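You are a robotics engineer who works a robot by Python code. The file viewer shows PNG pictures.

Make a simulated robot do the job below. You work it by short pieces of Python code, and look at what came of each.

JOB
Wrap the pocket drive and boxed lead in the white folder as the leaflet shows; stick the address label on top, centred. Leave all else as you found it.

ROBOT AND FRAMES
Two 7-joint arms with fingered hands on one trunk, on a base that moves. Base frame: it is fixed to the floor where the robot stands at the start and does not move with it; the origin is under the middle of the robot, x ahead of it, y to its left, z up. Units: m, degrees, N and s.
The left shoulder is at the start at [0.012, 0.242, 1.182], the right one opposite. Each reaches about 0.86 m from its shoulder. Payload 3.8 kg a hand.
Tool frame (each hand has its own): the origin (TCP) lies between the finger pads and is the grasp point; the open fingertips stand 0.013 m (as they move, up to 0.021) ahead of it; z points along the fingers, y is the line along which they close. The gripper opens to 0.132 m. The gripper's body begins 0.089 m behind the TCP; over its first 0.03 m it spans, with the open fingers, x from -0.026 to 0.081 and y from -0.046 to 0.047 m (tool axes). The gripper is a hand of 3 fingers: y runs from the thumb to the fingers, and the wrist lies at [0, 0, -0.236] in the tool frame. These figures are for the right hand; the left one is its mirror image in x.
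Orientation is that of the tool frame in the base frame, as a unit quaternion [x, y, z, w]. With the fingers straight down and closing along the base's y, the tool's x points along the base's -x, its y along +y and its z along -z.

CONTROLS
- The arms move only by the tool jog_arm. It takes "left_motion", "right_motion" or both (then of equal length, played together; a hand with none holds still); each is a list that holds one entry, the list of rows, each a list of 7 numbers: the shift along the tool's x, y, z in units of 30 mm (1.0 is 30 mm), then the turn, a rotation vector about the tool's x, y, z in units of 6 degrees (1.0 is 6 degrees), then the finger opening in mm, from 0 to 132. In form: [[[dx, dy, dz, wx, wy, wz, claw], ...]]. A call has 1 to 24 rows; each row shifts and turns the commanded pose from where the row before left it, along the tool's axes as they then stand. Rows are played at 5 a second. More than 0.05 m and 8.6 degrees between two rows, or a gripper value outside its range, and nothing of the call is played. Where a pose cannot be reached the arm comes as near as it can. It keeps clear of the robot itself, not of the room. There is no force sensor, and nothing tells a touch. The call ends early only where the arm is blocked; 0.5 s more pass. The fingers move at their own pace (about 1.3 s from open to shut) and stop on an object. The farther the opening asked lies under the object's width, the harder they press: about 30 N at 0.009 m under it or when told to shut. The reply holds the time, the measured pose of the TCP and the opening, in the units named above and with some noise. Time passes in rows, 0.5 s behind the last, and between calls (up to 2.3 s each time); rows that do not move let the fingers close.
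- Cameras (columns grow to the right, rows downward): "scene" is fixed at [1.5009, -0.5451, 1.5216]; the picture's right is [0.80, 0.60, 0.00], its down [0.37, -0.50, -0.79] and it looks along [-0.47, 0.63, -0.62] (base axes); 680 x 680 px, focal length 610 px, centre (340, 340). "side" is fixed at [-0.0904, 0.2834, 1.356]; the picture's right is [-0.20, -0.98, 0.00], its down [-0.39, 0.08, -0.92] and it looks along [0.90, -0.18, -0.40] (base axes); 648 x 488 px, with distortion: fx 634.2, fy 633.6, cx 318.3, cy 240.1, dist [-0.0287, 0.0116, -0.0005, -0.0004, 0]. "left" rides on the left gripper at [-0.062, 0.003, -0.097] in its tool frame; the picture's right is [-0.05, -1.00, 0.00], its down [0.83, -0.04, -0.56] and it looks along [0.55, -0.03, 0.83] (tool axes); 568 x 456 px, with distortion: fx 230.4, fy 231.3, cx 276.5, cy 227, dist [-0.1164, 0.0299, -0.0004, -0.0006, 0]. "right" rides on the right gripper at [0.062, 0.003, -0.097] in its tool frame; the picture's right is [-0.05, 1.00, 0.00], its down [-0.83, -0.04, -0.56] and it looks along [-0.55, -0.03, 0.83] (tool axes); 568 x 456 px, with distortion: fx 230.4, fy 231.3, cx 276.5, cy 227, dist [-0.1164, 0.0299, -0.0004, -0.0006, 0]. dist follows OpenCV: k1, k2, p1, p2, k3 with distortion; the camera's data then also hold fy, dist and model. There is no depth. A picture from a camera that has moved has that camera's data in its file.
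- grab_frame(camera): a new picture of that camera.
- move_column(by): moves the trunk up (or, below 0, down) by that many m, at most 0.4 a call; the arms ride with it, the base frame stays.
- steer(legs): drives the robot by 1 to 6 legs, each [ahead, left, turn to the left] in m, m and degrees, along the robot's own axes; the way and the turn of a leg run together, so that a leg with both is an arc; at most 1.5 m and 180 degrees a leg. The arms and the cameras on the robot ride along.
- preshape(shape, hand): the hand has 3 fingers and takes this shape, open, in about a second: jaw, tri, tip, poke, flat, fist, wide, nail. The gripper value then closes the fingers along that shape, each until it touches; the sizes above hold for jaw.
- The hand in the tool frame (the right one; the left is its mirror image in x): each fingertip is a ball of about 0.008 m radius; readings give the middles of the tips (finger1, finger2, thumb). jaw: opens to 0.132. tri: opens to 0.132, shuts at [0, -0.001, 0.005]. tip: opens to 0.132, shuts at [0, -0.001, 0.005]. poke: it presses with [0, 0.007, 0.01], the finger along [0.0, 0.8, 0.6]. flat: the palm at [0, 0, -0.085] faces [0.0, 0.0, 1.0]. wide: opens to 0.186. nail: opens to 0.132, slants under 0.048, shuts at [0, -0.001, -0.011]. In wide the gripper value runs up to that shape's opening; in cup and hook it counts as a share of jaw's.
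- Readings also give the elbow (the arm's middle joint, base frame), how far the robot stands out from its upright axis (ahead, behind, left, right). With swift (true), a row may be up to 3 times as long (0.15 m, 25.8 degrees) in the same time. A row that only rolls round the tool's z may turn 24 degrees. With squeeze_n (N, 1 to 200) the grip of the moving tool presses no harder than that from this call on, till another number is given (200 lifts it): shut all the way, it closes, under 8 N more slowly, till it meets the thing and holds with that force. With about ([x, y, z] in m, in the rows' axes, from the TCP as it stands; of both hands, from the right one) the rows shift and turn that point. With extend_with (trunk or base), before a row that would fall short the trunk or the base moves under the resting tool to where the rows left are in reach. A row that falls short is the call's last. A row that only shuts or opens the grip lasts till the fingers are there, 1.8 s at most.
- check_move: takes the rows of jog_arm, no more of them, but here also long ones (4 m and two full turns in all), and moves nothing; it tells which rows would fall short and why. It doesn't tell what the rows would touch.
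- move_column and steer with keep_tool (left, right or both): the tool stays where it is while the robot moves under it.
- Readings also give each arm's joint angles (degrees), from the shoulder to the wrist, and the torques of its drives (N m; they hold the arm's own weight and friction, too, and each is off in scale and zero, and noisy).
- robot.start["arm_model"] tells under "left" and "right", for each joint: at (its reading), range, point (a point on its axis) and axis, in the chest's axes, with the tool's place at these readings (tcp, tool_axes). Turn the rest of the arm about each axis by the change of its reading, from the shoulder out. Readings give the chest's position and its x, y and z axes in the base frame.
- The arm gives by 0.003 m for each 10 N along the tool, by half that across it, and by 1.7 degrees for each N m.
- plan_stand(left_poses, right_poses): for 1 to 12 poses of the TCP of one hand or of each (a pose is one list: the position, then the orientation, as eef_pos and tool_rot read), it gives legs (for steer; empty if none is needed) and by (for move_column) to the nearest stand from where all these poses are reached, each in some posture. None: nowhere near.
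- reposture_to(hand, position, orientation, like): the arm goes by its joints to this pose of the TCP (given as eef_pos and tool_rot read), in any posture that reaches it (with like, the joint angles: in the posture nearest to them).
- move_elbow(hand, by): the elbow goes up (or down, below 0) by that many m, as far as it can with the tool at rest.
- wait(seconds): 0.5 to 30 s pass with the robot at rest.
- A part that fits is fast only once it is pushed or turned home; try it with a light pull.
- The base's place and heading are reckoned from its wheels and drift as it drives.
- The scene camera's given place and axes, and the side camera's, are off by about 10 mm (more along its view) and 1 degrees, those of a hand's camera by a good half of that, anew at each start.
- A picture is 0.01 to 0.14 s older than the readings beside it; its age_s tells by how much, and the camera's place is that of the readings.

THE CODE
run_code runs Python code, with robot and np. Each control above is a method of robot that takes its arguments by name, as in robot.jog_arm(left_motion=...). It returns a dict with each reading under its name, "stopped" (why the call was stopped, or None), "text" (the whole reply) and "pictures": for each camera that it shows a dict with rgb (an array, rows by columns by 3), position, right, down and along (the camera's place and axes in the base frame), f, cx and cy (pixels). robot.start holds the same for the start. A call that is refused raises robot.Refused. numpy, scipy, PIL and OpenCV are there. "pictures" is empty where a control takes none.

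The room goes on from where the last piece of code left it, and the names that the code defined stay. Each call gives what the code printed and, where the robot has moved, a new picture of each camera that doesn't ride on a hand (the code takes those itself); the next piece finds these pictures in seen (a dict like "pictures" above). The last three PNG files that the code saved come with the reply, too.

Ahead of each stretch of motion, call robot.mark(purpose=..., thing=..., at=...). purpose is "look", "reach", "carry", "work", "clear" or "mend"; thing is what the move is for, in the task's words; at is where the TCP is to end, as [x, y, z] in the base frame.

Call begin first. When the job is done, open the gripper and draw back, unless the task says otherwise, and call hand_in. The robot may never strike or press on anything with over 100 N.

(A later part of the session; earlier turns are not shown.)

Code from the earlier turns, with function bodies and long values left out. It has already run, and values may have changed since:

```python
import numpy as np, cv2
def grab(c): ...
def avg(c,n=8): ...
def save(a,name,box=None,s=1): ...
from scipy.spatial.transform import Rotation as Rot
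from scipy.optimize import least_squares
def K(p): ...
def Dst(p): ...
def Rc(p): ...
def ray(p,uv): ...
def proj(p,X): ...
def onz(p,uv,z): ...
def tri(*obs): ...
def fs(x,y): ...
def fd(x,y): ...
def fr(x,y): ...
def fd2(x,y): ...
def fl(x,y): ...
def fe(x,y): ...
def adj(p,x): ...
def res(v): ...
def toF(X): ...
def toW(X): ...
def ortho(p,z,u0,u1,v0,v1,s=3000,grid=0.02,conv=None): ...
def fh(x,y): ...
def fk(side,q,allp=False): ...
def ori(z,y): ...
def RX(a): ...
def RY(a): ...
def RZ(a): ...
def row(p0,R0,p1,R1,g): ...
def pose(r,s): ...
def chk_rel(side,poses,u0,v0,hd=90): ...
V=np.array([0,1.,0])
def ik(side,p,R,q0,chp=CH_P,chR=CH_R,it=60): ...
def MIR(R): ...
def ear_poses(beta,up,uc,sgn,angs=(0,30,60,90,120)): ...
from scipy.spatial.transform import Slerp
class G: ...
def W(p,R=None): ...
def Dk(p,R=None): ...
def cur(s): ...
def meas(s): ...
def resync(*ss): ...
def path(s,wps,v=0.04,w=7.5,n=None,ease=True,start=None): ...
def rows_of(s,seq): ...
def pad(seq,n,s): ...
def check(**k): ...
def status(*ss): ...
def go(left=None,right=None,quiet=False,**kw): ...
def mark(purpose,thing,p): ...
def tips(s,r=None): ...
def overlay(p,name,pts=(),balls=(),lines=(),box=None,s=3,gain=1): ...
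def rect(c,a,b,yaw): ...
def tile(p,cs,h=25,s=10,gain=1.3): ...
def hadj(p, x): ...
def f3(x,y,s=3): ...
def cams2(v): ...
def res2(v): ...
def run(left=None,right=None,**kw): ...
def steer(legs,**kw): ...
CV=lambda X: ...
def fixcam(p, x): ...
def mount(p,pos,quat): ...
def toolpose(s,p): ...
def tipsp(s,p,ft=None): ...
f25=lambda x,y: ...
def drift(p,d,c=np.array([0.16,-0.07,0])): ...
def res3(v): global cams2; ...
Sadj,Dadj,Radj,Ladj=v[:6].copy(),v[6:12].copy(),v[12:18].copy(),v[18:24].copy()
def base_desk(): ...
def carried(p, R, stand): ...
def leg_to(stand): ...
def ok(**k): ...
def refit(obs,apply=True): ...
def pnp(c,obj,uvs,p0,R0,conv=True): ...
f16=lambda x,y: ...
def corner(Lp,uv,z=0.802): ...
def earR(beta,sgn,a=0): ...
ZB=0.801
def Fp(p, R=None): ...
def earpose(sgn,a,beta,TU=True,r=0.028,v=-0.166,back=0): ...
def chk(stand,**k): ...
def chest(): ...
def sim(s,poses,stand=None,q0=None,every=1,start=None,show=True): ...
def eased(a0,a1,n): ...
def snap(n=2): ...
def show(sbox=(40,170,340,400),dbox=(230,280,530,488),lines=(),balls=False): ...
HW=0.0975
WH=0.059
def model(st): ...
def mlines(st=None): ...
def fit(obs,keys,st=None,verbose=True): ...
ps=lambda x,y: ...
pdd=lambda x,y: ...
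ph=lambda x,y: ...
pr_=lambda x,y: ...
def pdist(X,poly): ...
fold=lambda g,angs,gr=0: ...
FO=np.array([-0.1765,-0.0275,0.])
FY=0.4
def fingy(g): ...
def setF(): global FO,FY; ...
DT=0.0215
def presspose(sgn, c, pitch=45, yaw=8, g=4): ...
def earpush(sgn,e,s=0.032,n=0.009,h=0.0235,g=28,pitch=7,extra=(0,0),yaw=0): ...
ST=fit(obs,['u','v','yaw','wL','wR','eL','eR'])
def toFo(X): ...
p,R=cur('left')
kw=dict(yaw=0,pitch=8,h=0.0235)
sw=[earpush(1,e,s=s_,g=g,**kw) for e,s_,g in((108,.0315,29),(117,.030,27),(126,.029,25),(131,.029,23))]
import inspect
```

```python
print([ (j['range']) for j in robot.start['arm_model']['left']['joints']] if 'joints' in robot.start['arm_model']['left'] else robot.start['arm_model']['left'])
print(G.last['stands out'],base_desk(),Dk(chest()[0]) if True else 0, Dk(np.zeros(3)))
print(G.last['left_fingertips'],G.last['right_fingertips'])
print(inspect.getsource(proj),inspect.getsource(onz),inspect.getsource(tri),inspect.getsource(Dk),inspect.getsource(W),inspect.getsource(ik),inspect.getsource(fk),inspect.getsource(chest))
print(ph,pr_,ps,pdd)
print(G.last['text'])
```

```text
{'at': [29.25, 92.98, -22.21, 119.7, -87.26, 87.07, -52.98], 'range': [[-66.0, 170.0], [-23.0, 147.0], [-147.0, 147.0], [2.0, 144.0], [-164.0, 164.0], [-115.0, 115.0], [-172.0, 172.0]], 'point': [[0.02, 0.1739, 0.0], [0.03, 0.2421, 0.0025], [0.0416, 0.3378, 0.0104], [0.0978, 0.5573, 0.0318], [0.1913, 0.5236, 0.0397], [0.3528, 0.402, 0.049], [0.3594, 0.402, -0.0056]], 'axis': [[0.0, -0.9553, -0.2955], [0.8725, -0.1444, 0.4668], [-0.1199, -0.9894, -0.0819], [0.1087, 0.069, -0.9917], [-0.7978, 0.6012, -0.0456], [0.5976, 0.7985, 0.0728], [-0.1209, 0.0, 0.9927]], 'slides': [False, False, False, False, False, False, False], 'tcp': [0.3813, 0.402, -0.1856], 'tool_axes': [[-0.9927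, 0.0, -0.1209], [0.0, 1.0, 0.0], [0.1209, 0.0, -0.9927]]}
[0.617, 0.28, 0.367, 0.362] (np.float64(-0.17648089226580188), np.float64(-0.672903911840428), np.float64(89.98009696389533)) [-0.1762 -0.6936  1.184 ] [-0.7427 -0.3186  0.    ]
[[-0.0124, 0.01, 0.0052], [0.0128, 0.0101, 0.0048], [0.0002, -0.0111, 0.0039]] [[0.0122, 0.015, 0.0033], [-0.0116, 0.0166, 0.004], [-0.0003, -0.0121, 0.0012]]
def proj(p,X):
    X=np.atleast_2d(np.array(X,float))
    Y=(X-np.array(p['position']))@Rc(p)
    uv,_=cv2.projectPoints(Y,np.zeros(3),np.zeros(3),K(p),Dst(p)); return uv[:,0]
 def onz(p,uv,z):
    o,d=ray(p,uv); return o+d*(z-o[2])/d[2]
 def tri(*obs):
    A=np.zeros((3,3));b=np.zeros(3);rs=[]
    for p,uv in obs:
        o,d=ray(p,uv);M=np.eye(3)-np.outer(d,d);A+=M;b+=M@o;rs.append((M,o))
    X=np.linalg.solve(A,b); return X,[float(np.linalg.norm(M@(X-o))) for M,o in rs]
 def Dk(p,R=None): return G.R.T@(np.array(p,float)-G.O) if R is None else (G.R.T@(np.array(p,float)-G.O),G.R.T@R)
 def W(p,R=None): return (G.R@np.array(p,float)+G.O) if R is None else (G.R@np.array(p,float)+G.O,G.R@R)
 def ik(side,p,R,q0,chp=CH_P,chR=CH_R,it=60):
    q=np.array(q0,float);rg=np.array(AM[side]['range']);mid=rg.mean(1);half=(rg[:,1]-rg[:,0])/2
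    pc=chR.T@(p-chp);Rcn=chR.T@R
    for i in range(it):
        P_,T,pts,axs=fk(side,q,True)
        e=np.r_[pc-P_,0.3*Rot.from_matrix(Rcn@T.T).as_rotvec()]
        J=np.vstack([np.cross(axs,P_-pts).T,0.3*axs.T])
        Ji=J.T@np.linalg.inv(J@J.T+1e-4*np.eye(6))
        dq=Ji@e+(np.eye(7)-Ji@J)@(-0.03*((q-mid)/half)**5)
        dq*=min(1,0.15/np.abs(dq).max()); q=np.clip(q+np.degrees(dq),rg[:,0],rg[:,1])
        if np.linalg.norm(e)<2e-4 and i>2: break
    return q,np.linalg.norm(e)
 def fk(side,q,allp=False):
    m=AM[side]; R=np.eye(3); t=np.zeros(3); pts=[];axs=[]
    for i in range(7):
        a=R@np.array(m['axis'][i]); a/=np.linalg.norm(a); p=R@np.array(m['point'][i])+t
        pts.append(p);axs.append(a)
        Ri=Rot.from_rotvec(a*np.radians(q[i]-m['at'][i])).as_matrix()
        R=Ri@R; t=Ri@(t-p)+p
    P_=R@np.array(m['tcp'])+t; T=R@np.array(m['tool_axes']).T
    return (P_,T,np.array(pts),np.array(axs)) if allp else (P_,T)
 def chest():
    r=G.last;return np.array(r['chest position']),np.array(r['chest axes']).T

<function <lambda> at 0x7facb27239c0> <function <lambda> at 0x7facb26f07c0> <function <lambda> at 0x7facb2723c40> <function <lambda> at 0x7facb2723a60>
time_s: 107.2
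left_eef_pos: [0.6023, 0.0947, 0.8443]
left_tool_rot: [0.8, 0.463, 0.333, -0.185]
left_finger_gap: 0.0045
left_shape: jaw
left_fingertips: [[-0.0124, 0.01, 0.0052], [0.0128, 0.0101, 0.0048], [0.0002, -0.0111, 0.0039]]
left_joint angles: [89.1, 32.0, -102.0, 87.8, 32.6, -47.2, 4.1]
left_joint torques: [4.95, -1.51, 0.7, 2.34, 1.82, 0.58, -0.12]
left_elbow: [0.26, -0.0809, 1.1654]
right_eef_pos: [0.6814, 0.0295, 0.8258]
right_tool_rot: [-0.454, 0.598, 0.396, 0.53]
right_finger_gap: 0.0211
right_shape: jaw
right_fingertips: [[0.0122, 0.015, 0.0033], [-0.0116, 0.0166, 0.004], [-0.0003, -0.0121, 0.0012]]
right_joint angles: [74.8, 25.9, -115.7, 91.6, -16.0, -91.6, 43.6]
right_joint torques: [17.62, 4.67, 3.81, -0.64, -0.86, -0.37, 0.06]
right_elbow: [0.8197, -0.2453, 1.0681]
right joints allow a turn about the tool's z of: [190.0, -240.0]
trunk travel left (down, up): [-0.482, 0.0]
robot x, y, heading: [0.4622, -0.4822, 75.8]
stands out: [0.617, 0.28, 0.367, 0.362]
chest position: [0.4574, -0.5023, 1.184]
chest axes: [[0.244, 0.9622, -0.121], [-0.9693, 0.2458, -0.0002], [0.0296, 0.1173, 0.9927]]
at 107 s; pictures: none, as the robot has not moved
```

```python
def ontool(s,cam,raw,uv,x):
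    p,R=toolpose(s,raw);o,d=ray(cam,uv);o=R.T@(o-p);d=R.T@d;return o+d*(x-o[0])/d[0]
for uv,x in [((565,362),-0.009),((708,436),-0.011),((362,303),-0.021),((240,367),-0.023)]:
    print(np.round(ontool('left',G.Lc,G.L,ph(*uv) if ph.__code__.co_argcount==2 else ph(uv),x),4))
for uv,x in [((1308,384),0.009),((1168,468),0.011),((1692,392),0.023)]:
    print(np.round(ontool('right',G.Rc,G.Rr,pr_(*uv) if pr_.__code__.co_argcount==2 else pr_(uv),x),4))
c=lambda f,uv:(f(*uv) if f.__code__.co_argcount==2 else f(uv))
p,R=toolpose('left',G.L)
for a,b,n in [((365,280),(782,160),'small box'),((230,482),(1025,437),'camera')]:
    X,e=tri((G.Sc,c(ps,a)),(G.Dc,c(pdd,b)));print(n,np.round(R.T@(X-p),3),e)
overlay(G.Sc,'sc.png',box=(0,120,340,420),s=4);overlay(G.Dc,'sd.png',box=(0,100,648,488),s=2.4)
```

```text
[-0.009  -0.0205 -0.0112]
[-0.011  -0.0422 -0.0396]
[-0.021   0.0274 -0.0113]
[-0.023   0.0384 -0.0438]
[ 0.009  -0.0269 -0.0149]
[ 0.011  -0.0455 -0.0429]
[ 0.023   0.0418 -0.0451]
small box [ 0.033 -0.001 -0.12 ] [0.00015180341668930873, 0.00015180341668927027]
camera [-0.075  0.001 -0.117] [0.00019622212217798552, 0.000196222122178005]
at 107 s; pictures: sc.png, sd.png
```

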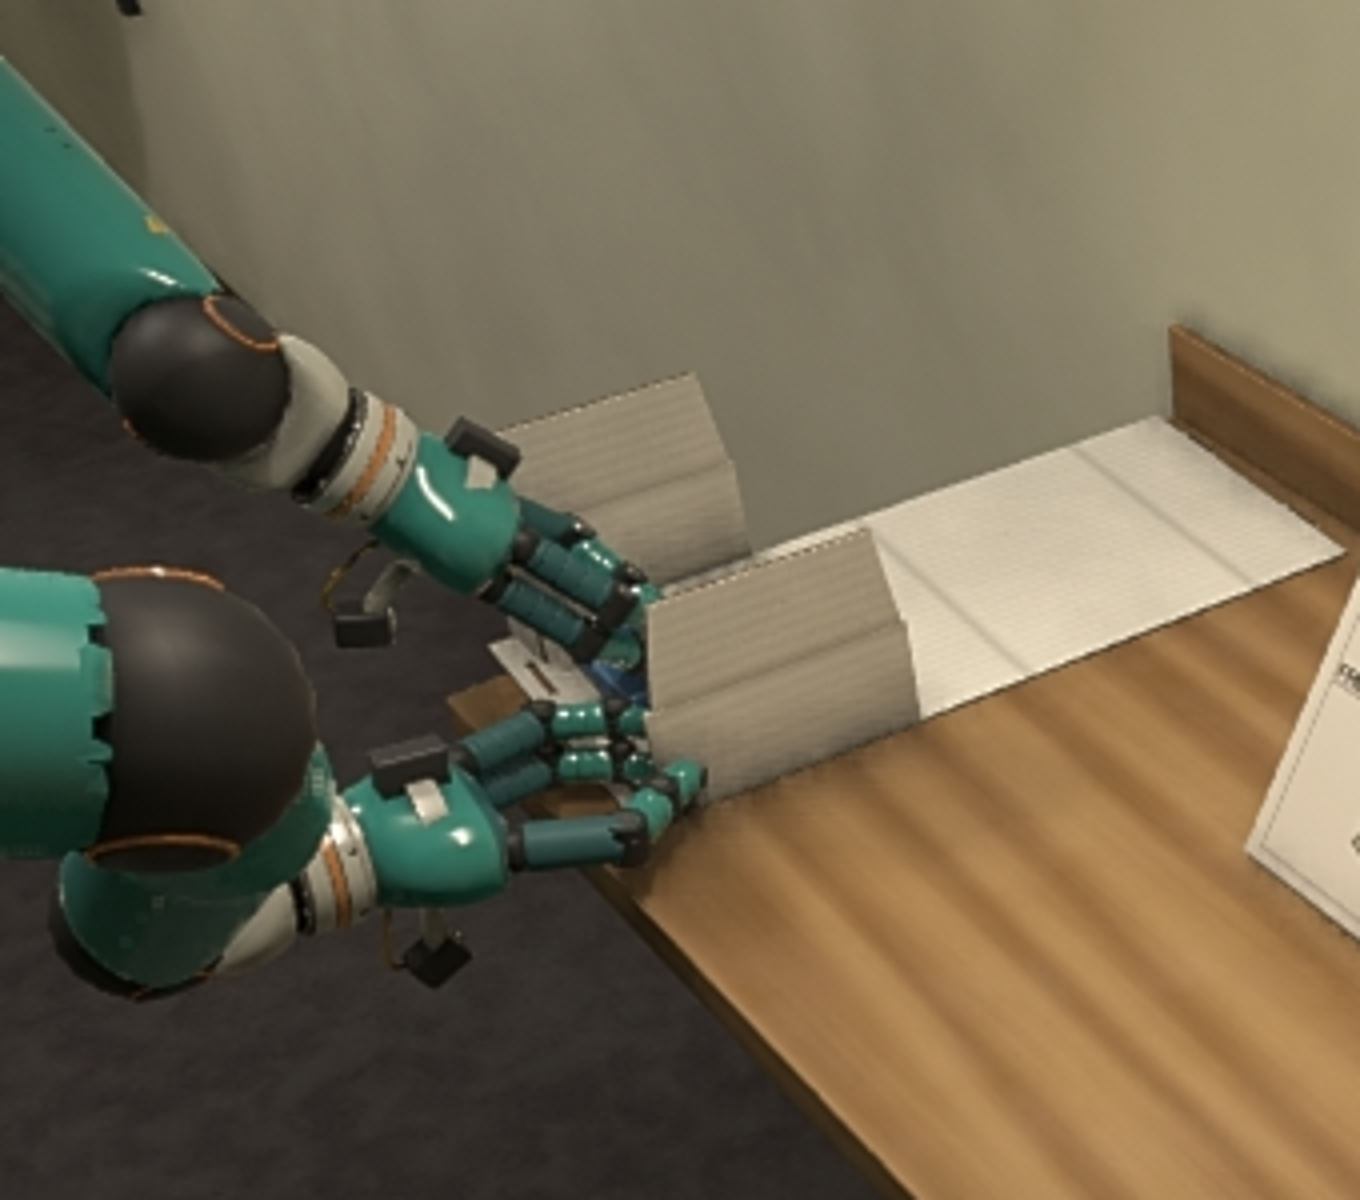

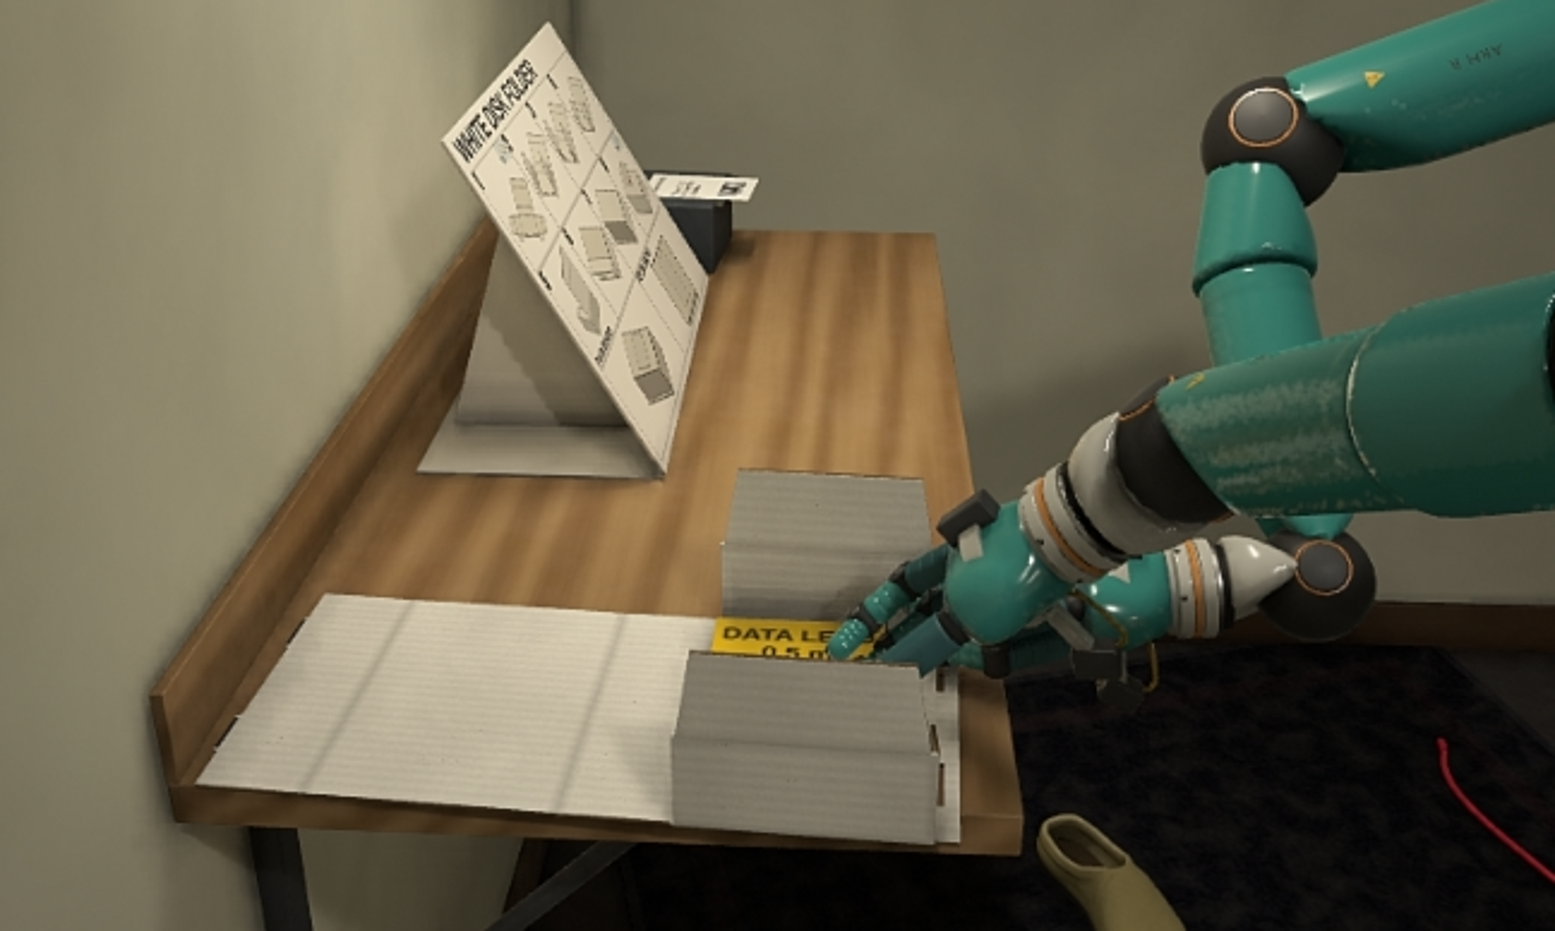

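```python
from functools import lru_cache
@lru_cache(None)
def digit(y):
    L=[0.0514,0.035,0.0215];b=np.array([0.028,-0.092])
    def J(x):
        a=np.array([x[0],x[0]-x[1],x[0]-1.35*x[1]]);return np.vstack([b,b+np.cumsum(np.array(L)[:,None]*np.c_[np.sin(a),np.cos(a)],0)])
    s=least_squares(lambda x:J(x)[-1]-[y,0.005],[0.3,0.5],bounds=([-2,0],[2,2]));return J(s.x)
@lru_cache(None)
def handballs(side,g):
    B=[];N=[]
    D=digit(round(fingy(g),4));rad=[0.012,0.0115,0.0095,0.008]
    for nm,x,sg in(('f+',0.012,1),('f-',-0.012,1),('th',0,-1)):
        for i in range(3):
            for t in np.linspace(0,1,6)[1:]:
                q=D[i]*(1-t)+D[i+1]*t;B.append([x,sg*q[0],q[1],rad[i]*(1-t)+rad[i+1]*t]);N.append(nm+['P','M','D'][i]+('tip' if i==2 and t==1 else ''))
    for y in(-0.019,0,0.019):
        for z in(-0.11,-0.125): B.append([0,y,z,0.028]);N.append('palm')
    for z in(-0.15,-0.17,-0.19,-0.21): B.append([0,0,z,0.038]);N.append('flange')
    B.append([0,0,-0.236,0.048]);N.append('wrist')
    for z in(-0.11,-0.13): B.append([-0.033,0,z,0.016]);N.append('box')
    B+= [[0.075,0,-0.115,0.022],[0.05,0,-0.135,0.012],[0.07,0,-0.15,0.008]];N+=['cam','cam','cable']
    B=np.array(B)
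    if side=='left': B[:,0]*=-1
    return B,N
def hb(side,p,R,g):
    B,N=handballs(side,int(round(g)));return p+B[:,:3]@R.T,B[:,3],N
def dpoly(X,P):
    P=np.array(P[:-1]);n=np.cross(P[1]-P[0],P[2]-P[0]);n/=np.linalg.norm(n);h=(X-P[0])@n;Y=X-np.outer(h,n)
    ins=np.ones(len(X),bool);d=np.full(len(X),9.)
    for a,b in zip(P,np.roll(P,-1,0)):
        ins&=np.cross(b-a,Y-a)@n>=0;t=np.clip((X-a)@(b-a)/((b-a)@(b-a)),0,1);d=np.minimum(d,np.linalg.norm(X-a-np.outer(t,b-a),axis=1))
    return np.where(ins,np.abs(h),d)-0.0015
def dbox(X,lo,hi):
    q=np.maximum(lo-X,X-hi);return np.linalg.norm(np.maximum(q,0),axis=1)+np.minimum(q.max(1),0)
PN=['base','wL','fL','eL',None,'wR','fR','eR',None,'b','l','f']
def clear(side,pose_,st,only=None):
    X,r,N=hb(side,*pose_);out={}
    for nm,P in zip(PN,model(st)[1]):
        if nm and(only is None or nm in only): out[nm]=dpoly(X,P)-r
    if only is None or 'desk' in only: out['desk']=dbox(X,np.array([-0.252,-0.1745,0.7745]),np.array([0.713,0.3,0.7995]))-r
    if only is None or 'drive' in only: out['drive']=dbox((X-[st['u'],st['v'],ZB])@RZ(st['yaw']),np.array([-0.053,-0.124,0]),np.array([0.023,-0.006,DT]))-r
    if only is None or 'rail' in only: out['rail']=dbox(X,np.array([-0.252,0.289,0.7745]),np.array([0.713,0.3,0.87]))-r
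    return {k:(round(float(d.min())*1000,1),N[d.argmin()]) for k,d in out.items()}
def near(c,th=12): return {k:v for k,v in c.items() if v[0]<th}
def hh(a,b):
    X,r,N=hb('left',*a);Y,s,M=hb('right',*b);d=np.linalg.norm(X[:,None]-Y[None],axis=2)-r[:,None]-s[None];i,j=np.unravel_index(d.argmin(),d.shape);return round(float(d.min())*1000),N[i],M[j]
def FpS(st,p,R): return RZ(st['yaw'])@np.array(p,float)+[st['u'],st['v'],ZB],RZ(st['yaw'])@R
def flappose(sgn,f,st,s=0.043,v=-0.06,tilt=20,pitch=68,w=90,off=0,g=4):
    # closed hand, thin side to the flap, just touching it (off: extra gap)
    Q=RY(tilt)@ori([0,np.cos(np.radians(pitch)),-np.sin(np.radians(pitch))],-V)
    a=np.radians(w+f);d=np.array([np.cos(a),0,np.sin(a)]);n=np.array([np.sin(a),0,-np.cos(a)])
    o=np.array([HW+WH*np.cos(np.radians(w)),v,WH*np.sin(np.radians(w))])
    B,N=handballs('right',g);T=B[[i for i,x in enumerate(N) if 'tip' in x]];C=T[:,:3]@Q.T
    h=C@n;wt=np.exp(-(h-h.min())/0.003);wt/=wt.sum()
    p=o+d*(s-wt@(C@d))+n*(0.0095-h.min()+off)
    if sgn<0: p=p*[-1,1,1];Q=MIR(Q)
    return (*FpS(st,p,Q),g)
st=dict(ST,eR=90,wL=90,wR=90)
print(flappose(1,0,st)[1].round(2))
for f in(0,30,60,90,110,125,136):
    s_=dict(st,fL=f,fR=f);a=flappose(-1,f,st);b=flappose(1,f,st)
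    print(f,np.round(b[0],3),near(clear('right',b,s_),14),near(clear('left',a,s_),14),hh(a,b))
print('now',hh((*meas('left'),4),(*meas('right'),21)),near(clear('left',(*meas('left'),4),ST)))
```

```text
[[ 0.94 -0.17 -0.3 ]
 [-0.04 -0.92  0.39]
 [-0.34 -0.35 -0.87]]
0 [-0.055 -0.055  0.907] {'fR': (-0.0, 'f-Dtip')} {'fL': (-0.0, 'f-Dtip')} (198, 'f-Dtip', 'f-Dtip')
30 [-0.077 -0.054  0.906] {'fR': (-0.0, 'f-Dtip')} {'fL': (-0.0, 'f-Dtip')} (152, 'f-Dtip', 'f-Dtip')
60 [-0.101 -0.053  0.896] {'fR': (-0.0, 'f-Dtip')} {'fL': (-0.0, 'f-Dtip')} (106, 'f-Dtip', 'f-Dtip')
90 [-0.128 -0.052  0.881] {'fR': (-0.0, 'f+Dtip')} {'fL': (-0.0, 'f+Dtip')} (51, 'f-Dtip', 'f-Dtip')
110 [-0.13  -0.052  0.866] {'fR': (0.0, 'f+Dtip')} {'fL': (0.0, 'f+Dtip')} (47, 'f-Dtip', 'f-Dtip')
125 [-0.127 -0.052  0.855] {'fR': (-0.0, 'f+Dtip')} {'fL': (-0.0, 'f+Dtip'), 'drive': (13.0, 'f+Dtip')} (53, 'f-Dtip', 'f-Dtip')
136 [-0.123 -0.052  0.848] {'wR': (13.4, 'f+P'), 'fR': (-0.0, 'f+Dtip')} {'wL': (13.4, 'f+P'), 'fL': (0.0, 'f+Dtip'), 'eL': (12.8, 'f+P'), 'drive': (7.3, 'f+Dtip')} (60, 'f-Dtip', 'f-Dtip')
now (19, 'f+P', 'f-M') {'drive': (1.9, 'f+Dtip')}
at 107 s; pictures: none, as the robot has not moved
```

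```python
def scan(side,seq,st,th=12,every=1):
    for i,ps_ in enumerate(seq):
        if i%every==0 or i==len(seq)-1:
            c_=near(clear(side,ps_,st[i] if isinstance(st,list) else st),th)
            if c_: print(side[0],i,c_)
st=dict(ST,eR=90,wL=88,wR=91)
st2=dict(st,u=ST['u']-0.019,v=ST['v']-0.001,yaw=0.5)
fr=flappose(1,0,st,off=0.008,v=-0.052,w=91);fl=flappose(-1,0,st2,off=0.006,v=-0.052,w=88)
e1=earpush(1,110,g=28);e2=earpush(1,85,extra=(0,-0.016))
def mid(R0,R1,t): return Slerp([0,1],Rot.from_matrix([R0,R1]))(t).as_matrix()
r1=path('right',[e1,e2,(e2[0]+[0.045,-0.012,0.03],mid(e2[1],fr[1],0.12),20),(fr[0]+[0.04,-0.06,0.0],mid(e2[1],fr[1],0.6),8),fr],v=0.03)
p0,R0=cur('left')
l1=pad([],4,'left')+path('left',[(p0+[0,-0.012,0.035],R0,4),(p0+[-0.012,-0.025,0.10],mid(R0,fl[1],0.25),4),(fl[0]+[0.035,-0.025,0.05],mid(R0,fl[1],0.7),4),(fl[0]+[-0.008,-0.006,0.025],mid(R0,fl[1],0.93),4),fl],v=0.035)
n=max(len(r1),len(l1));r1=pad(r1,n,'right');l1=pad(l1,n,'left');print(n)
scan('right',r1,st);scan('left',l1,st);print([hh(a,b)[0] for a,b in zip(l1,r1)])
FA=eased(0,136,14)
r2=[flappose(1,f,st2,v=-0.052) for f in FA];l2=[flappose(-1,f,st2,v=-0.052) for f in FA]
_=sim('right',r1+r2,every=4);_=sim('left',l1+l2,every=4)
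print(ok(left=l1+l2,right=r1+r2))
```

```text
18
r 0 {'base': (2.1, 'f+Dtip'), 'wR': (1.9, 'thDtip'), 'eR': (-8.4, 'f-Dtip'), 'desk': (5.1, 'f+Dtip')}
r 1 {'base': (2.6, 'f+Dtip'), 'wR': (11.5, 'thDtip'), 'eR': (6.1, 'f-Dtip'), 'desk': (5.1, 'f+Dtip')}
r 2 {'base': (10.0, 'f+Dtip'), 'desk': (5.1, 'f+Dtip')}
r 17 {'fR': (8.0, 'f-Dtip')}
l 0 {'drive': (-7.5, 'f+Dtip')}
l 1 {'drive': (-7.5, 'f+Dtip')}
l 2 {'drive': (-7.5, 'f+Dtip')}
l 3 {'drive': (-7.5, 'f+Dtip')}
l 4 {'drive': (6.6, 'f+Dtip')}
[14, 24, 33, 46, 66, 75, 84, 98, 116, 133, 162, 194, 218, 235, 248, 250, 242, 230]
r 0 [  73   25 -115   93  -17  -94   43] 
r 4 [  75   38 -117  111  -22  -94   35] 
r 8 [  91   60 -120  118  -16  -54   15] 
r 12 [ 111   53 -134   99    7  -13   -9] 
r 16 [ 119   35 -147   81    7   12   -3] MISS 0.009
r 20 [ 117   30 -144   72   -5   18    7] 
r 24 [ 115   25 -143   69   -8   18   14] 
r 28 [ 111   21 -142   65  -13   17   19] 
l 0 [  88   31 -102   87   31  -48    4] 
l 4 [  88   33 -100   90   32  -50    3] 
l 8 [  99   43 -101  102   45  -47  -16] 
l 12 [ 106   53 -110   93   85  -29  -84] 
l 16 [  95   53 -100   79  102  -37 -131] 
l 20 [  93   48  -97   75   99  -39 -130] 
l 24 [  92   42  -96   73   95  -39 -125] 
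l 28 [  89   38  -95   69   91  -38 -124] 
True
at 107 s; pictures: scene, side
```

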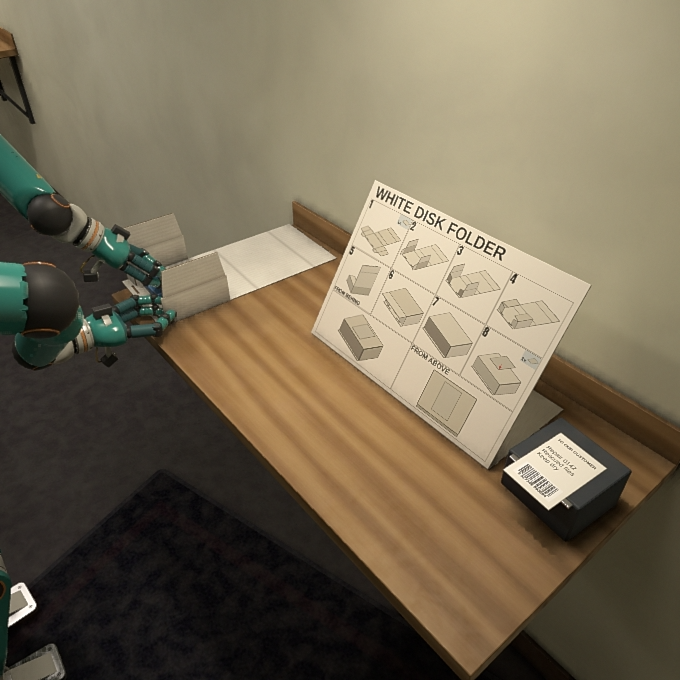

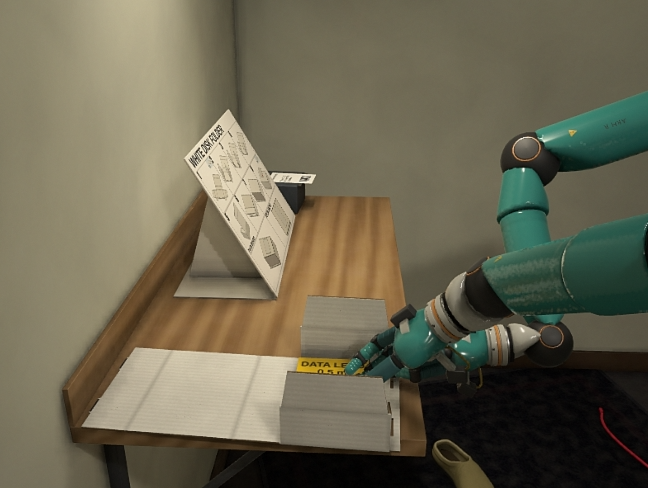

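```python
mark('reach','top flaps of the folder',fr[0])
run(left=l1,right=r1)
ST['eR']=90
snap();show(lines=mlines(),balls=True)
```

```text
left at [-0.322  -0.0427  0.9026] err mm [ 0.3  1.1 -3.5] deg [-1.3 -0.3  0.1] gap 0.0042 q [97.3, 48.9, -106.9, 74.0, 111.8, -34.6, -138.5] tq [17.67, 4.28, 6.55, -2.05, 0.08, 0.15, -0.12]
right at [-0.0495 -0.0455  0.9072] err mm [-1.6  1.6  0.2] deg [ 1.  -0.6  0.6] gap 0.0042 q [117.9, 34.0, -146.3, 77.2, -5.3, 14.9, 6.3] tq [18.99, 5.29, 0.87, -3.57, 0.29, -0.47, -0.01]
at 112 s; pictures: scene, side, hands.png, sc.png, sd.png
```

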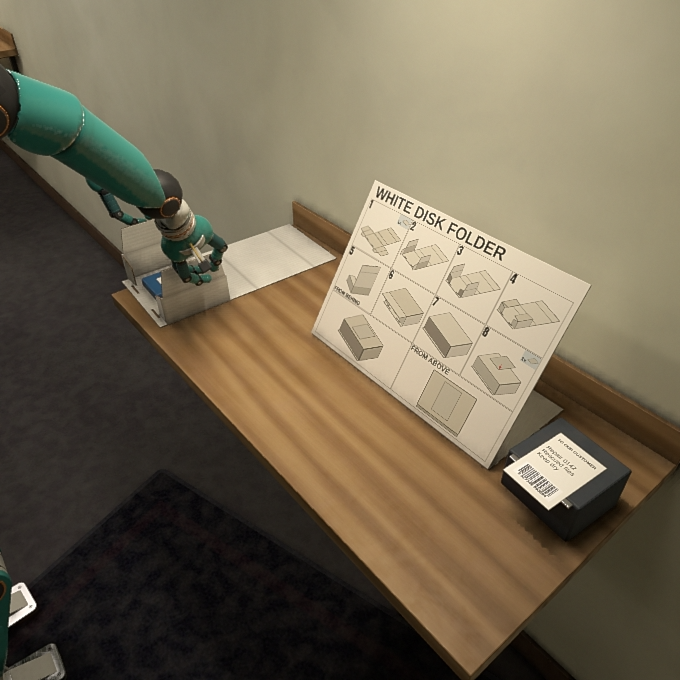

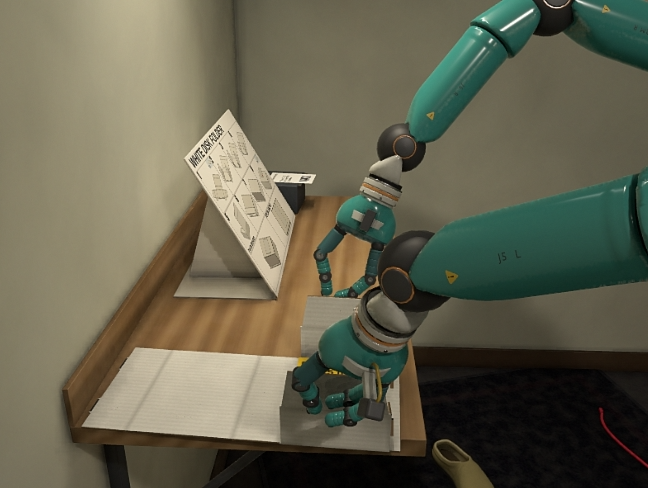

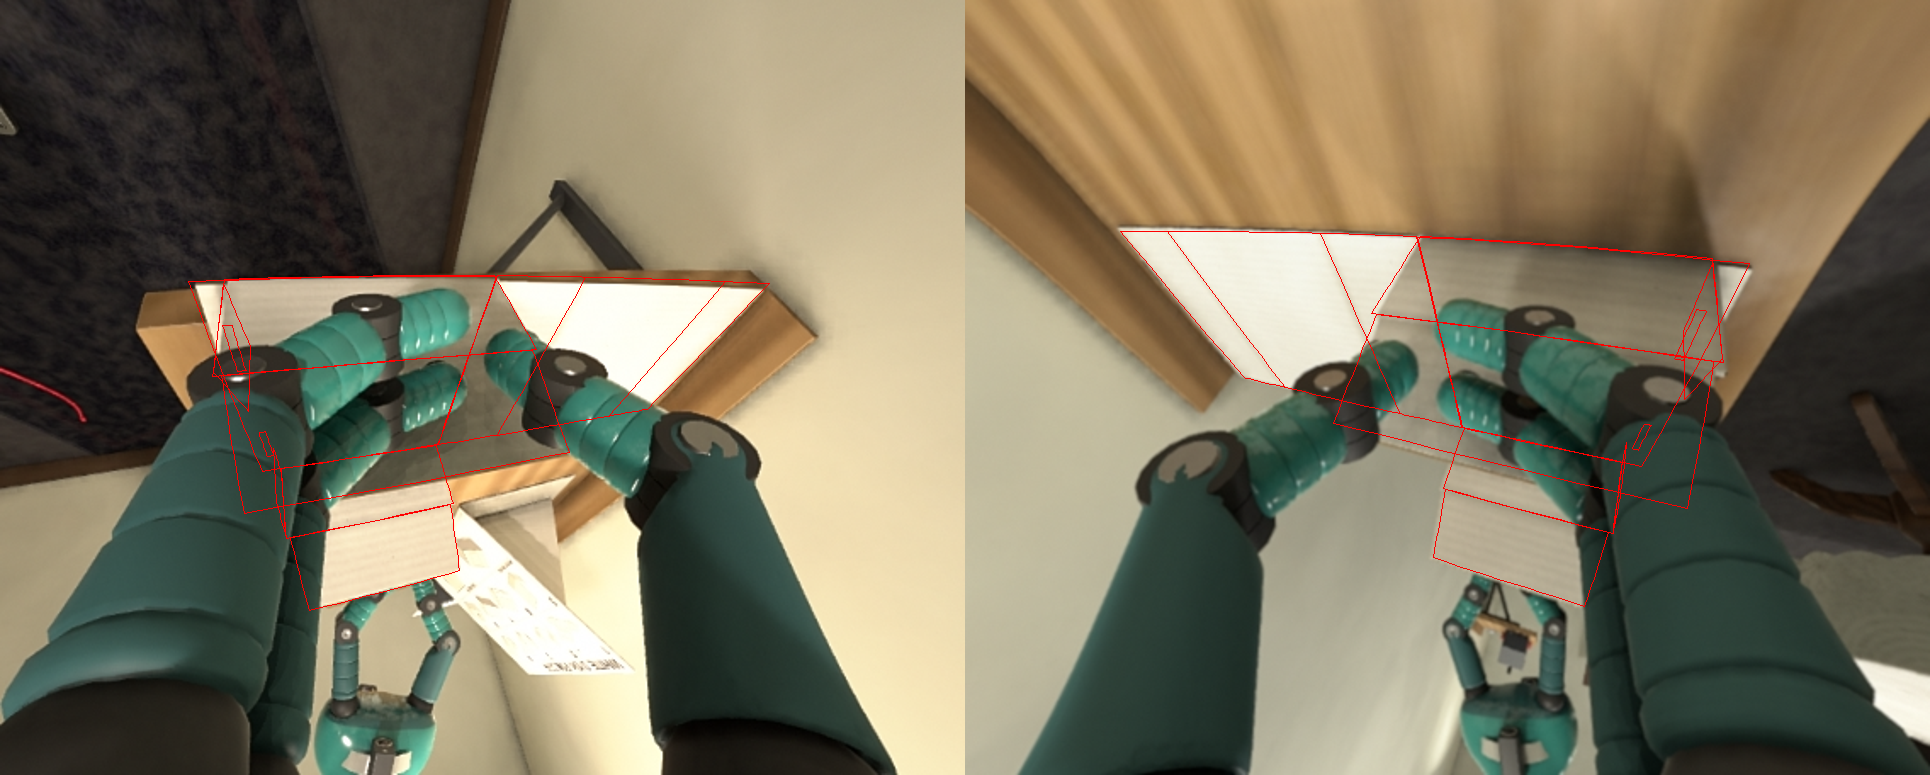

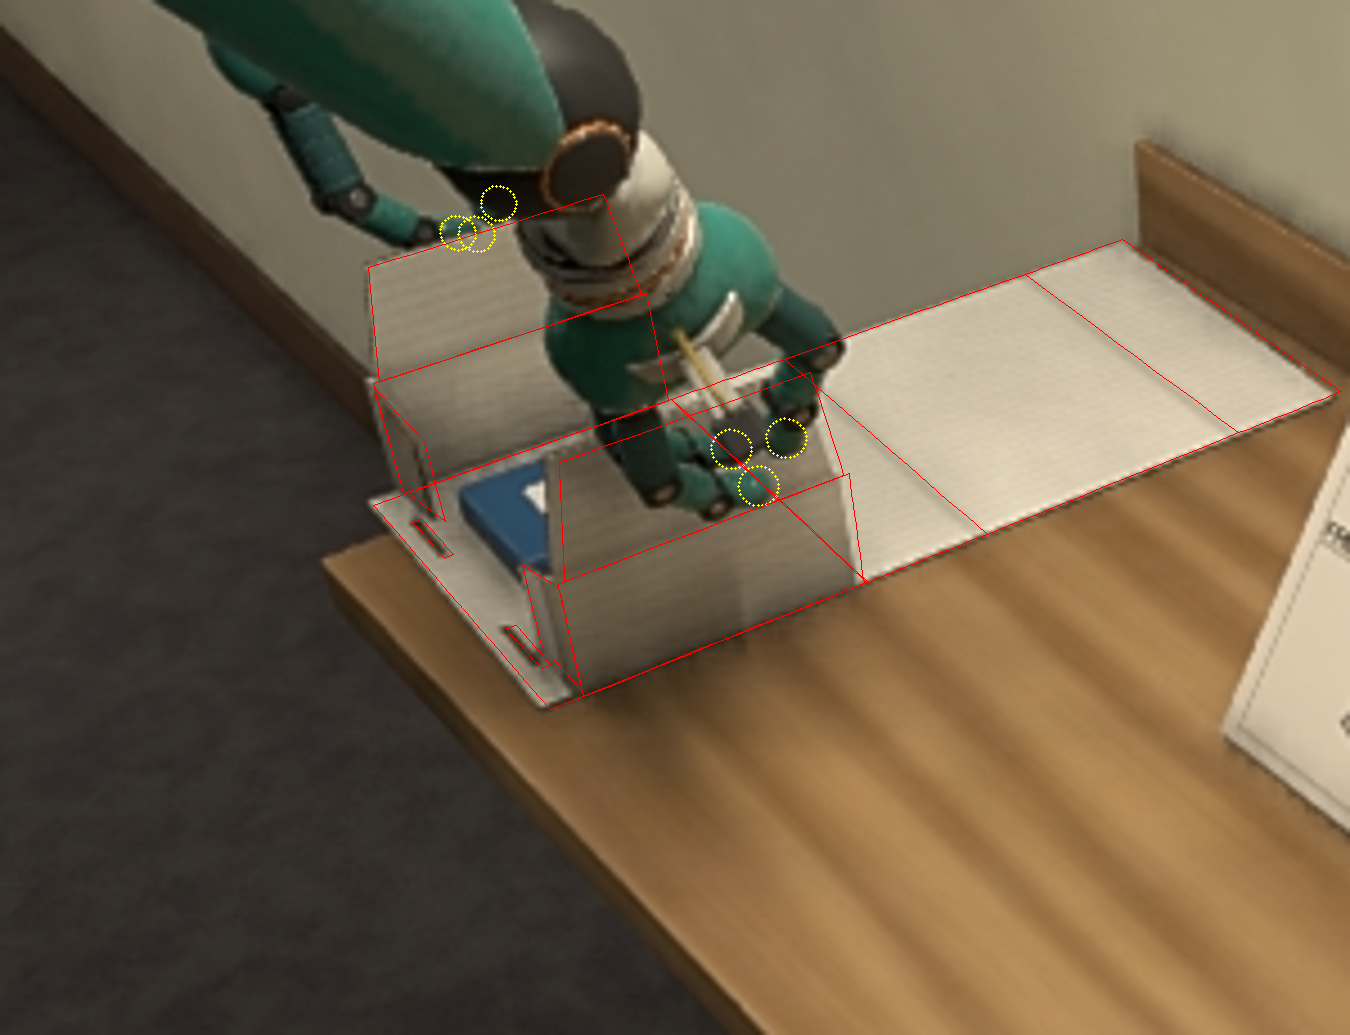

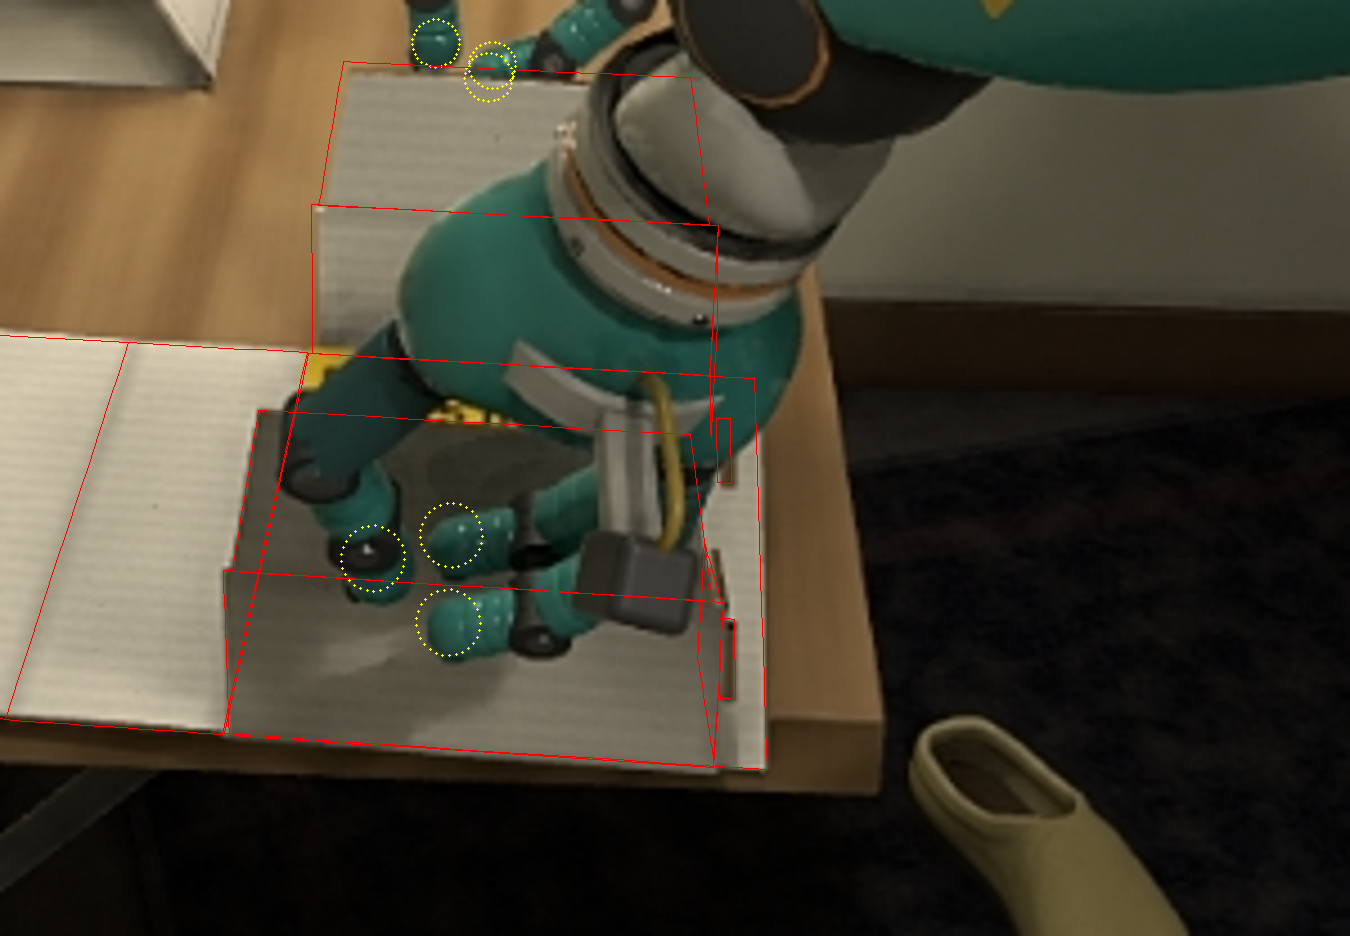

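```python
G.S8=avg('scene',10);S8=fixcam(G.S8,Sadj)
save(np.hstack([overlay(S8,None,box=(110,245,190,335),s=10),overlay(S8,None,lines=mlines(),box=(110,245,190,335),s=10)]),'sc.png')
```

```text
at 112 s; pictures: sc.png
```

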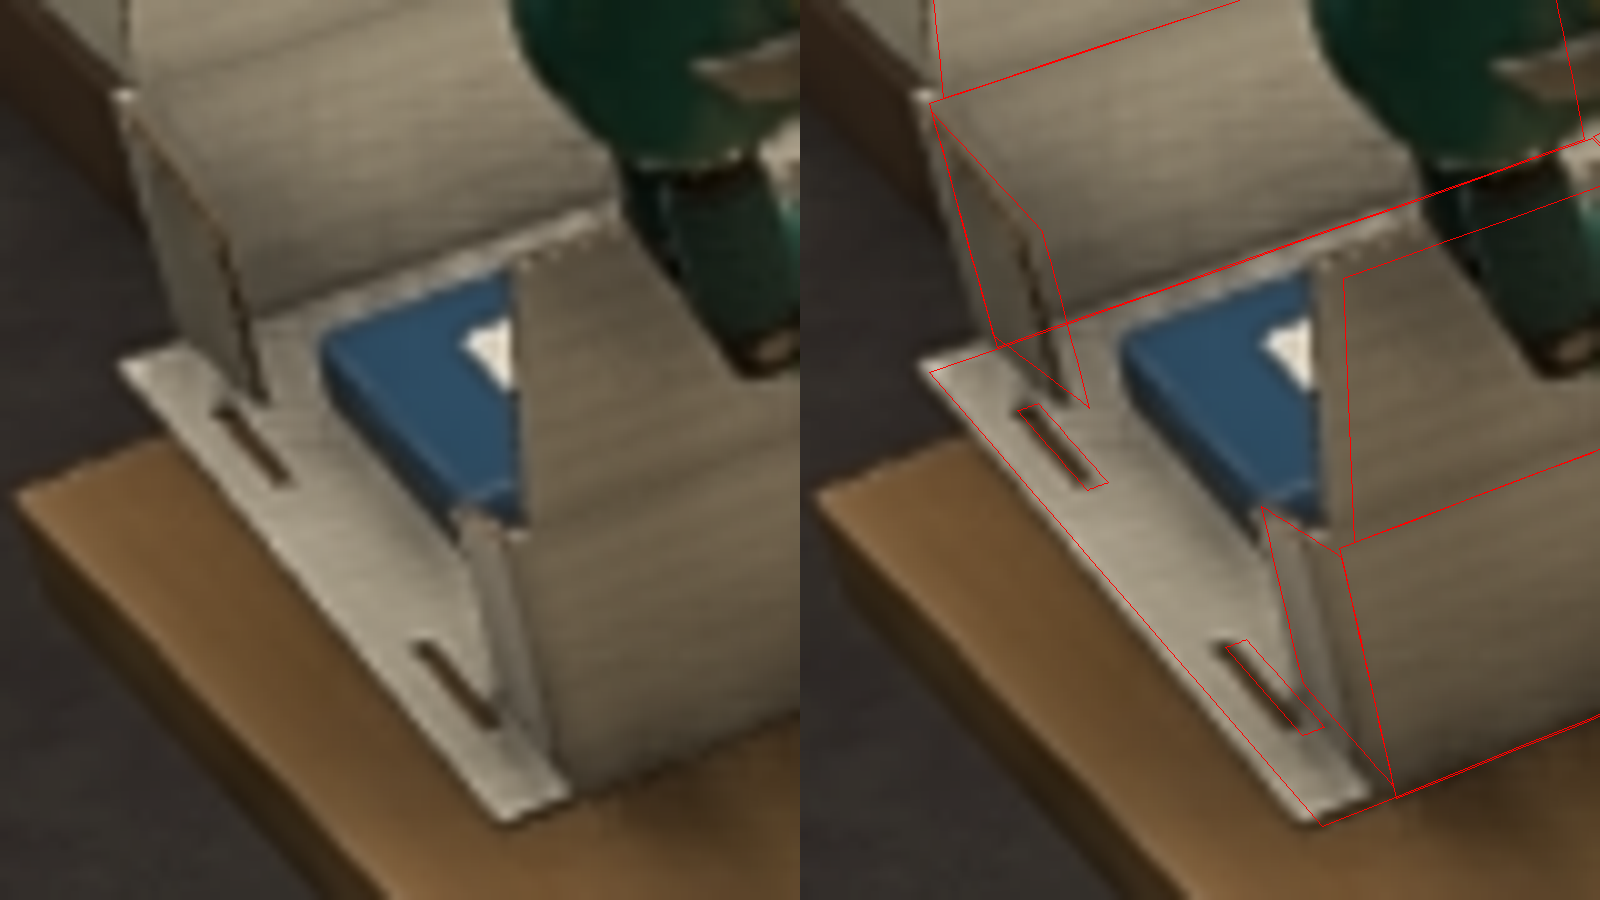

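```python
FA=eased(0,112,12)
r2=path('right',[flappose(1,0,st2,v=-0.052,w=93)],v=0.008,ease=False)+[flappose(1,f,st2,v=-0.052,w=93) for f in FA]
l2=path('left',[flappose(-1,0,st2,v=-0.052,w=90)],n=len(r2)-12,ease=False)+[flappose(-1,f,st2,v=-0.052,w=90+3*min(1,f/30)) for f in FA]
r2=r2;print(len(r2))
mark('work','top flaps of the folder',r2[-1][0])
run(left=l2,right=r2)
ST.update(u=st2['u'],v=st2['v'],yaw=st2['yaw'],wL=93,wR=93,fL=112,fR=112,eR=95)
snap();show(lines=mlines(),balls=True)
```

```text
16
left at [-0.2349 -0.0429  0.8601] err mm [-0.2  0.2 -2.3] deg [-1.4 -0.2  0. ] gap 0.0032 q [96.0, 35.4, -108.5, 67.2, 106.4, -31.5, -128.0] tq [16.61, 3.79, 5.62, -2.06, 0.15, -0.17, -0.13]
right at [-0.1506 -0.0401  0.861 ] err mm [-2.2  2.3 -1.4] deg [ 0.7 -0.4  0.5] gap 0.0039 q [112.5, 19.0, -145.0, 64.9, -4.0, 15.6, 12.0] tq [17.36, 5.26, -0.07, -3.36, 0.29, -0.11, 0.02]
at 116 s; pictures: scene, side, hands.png, sc.png, sd.png
```

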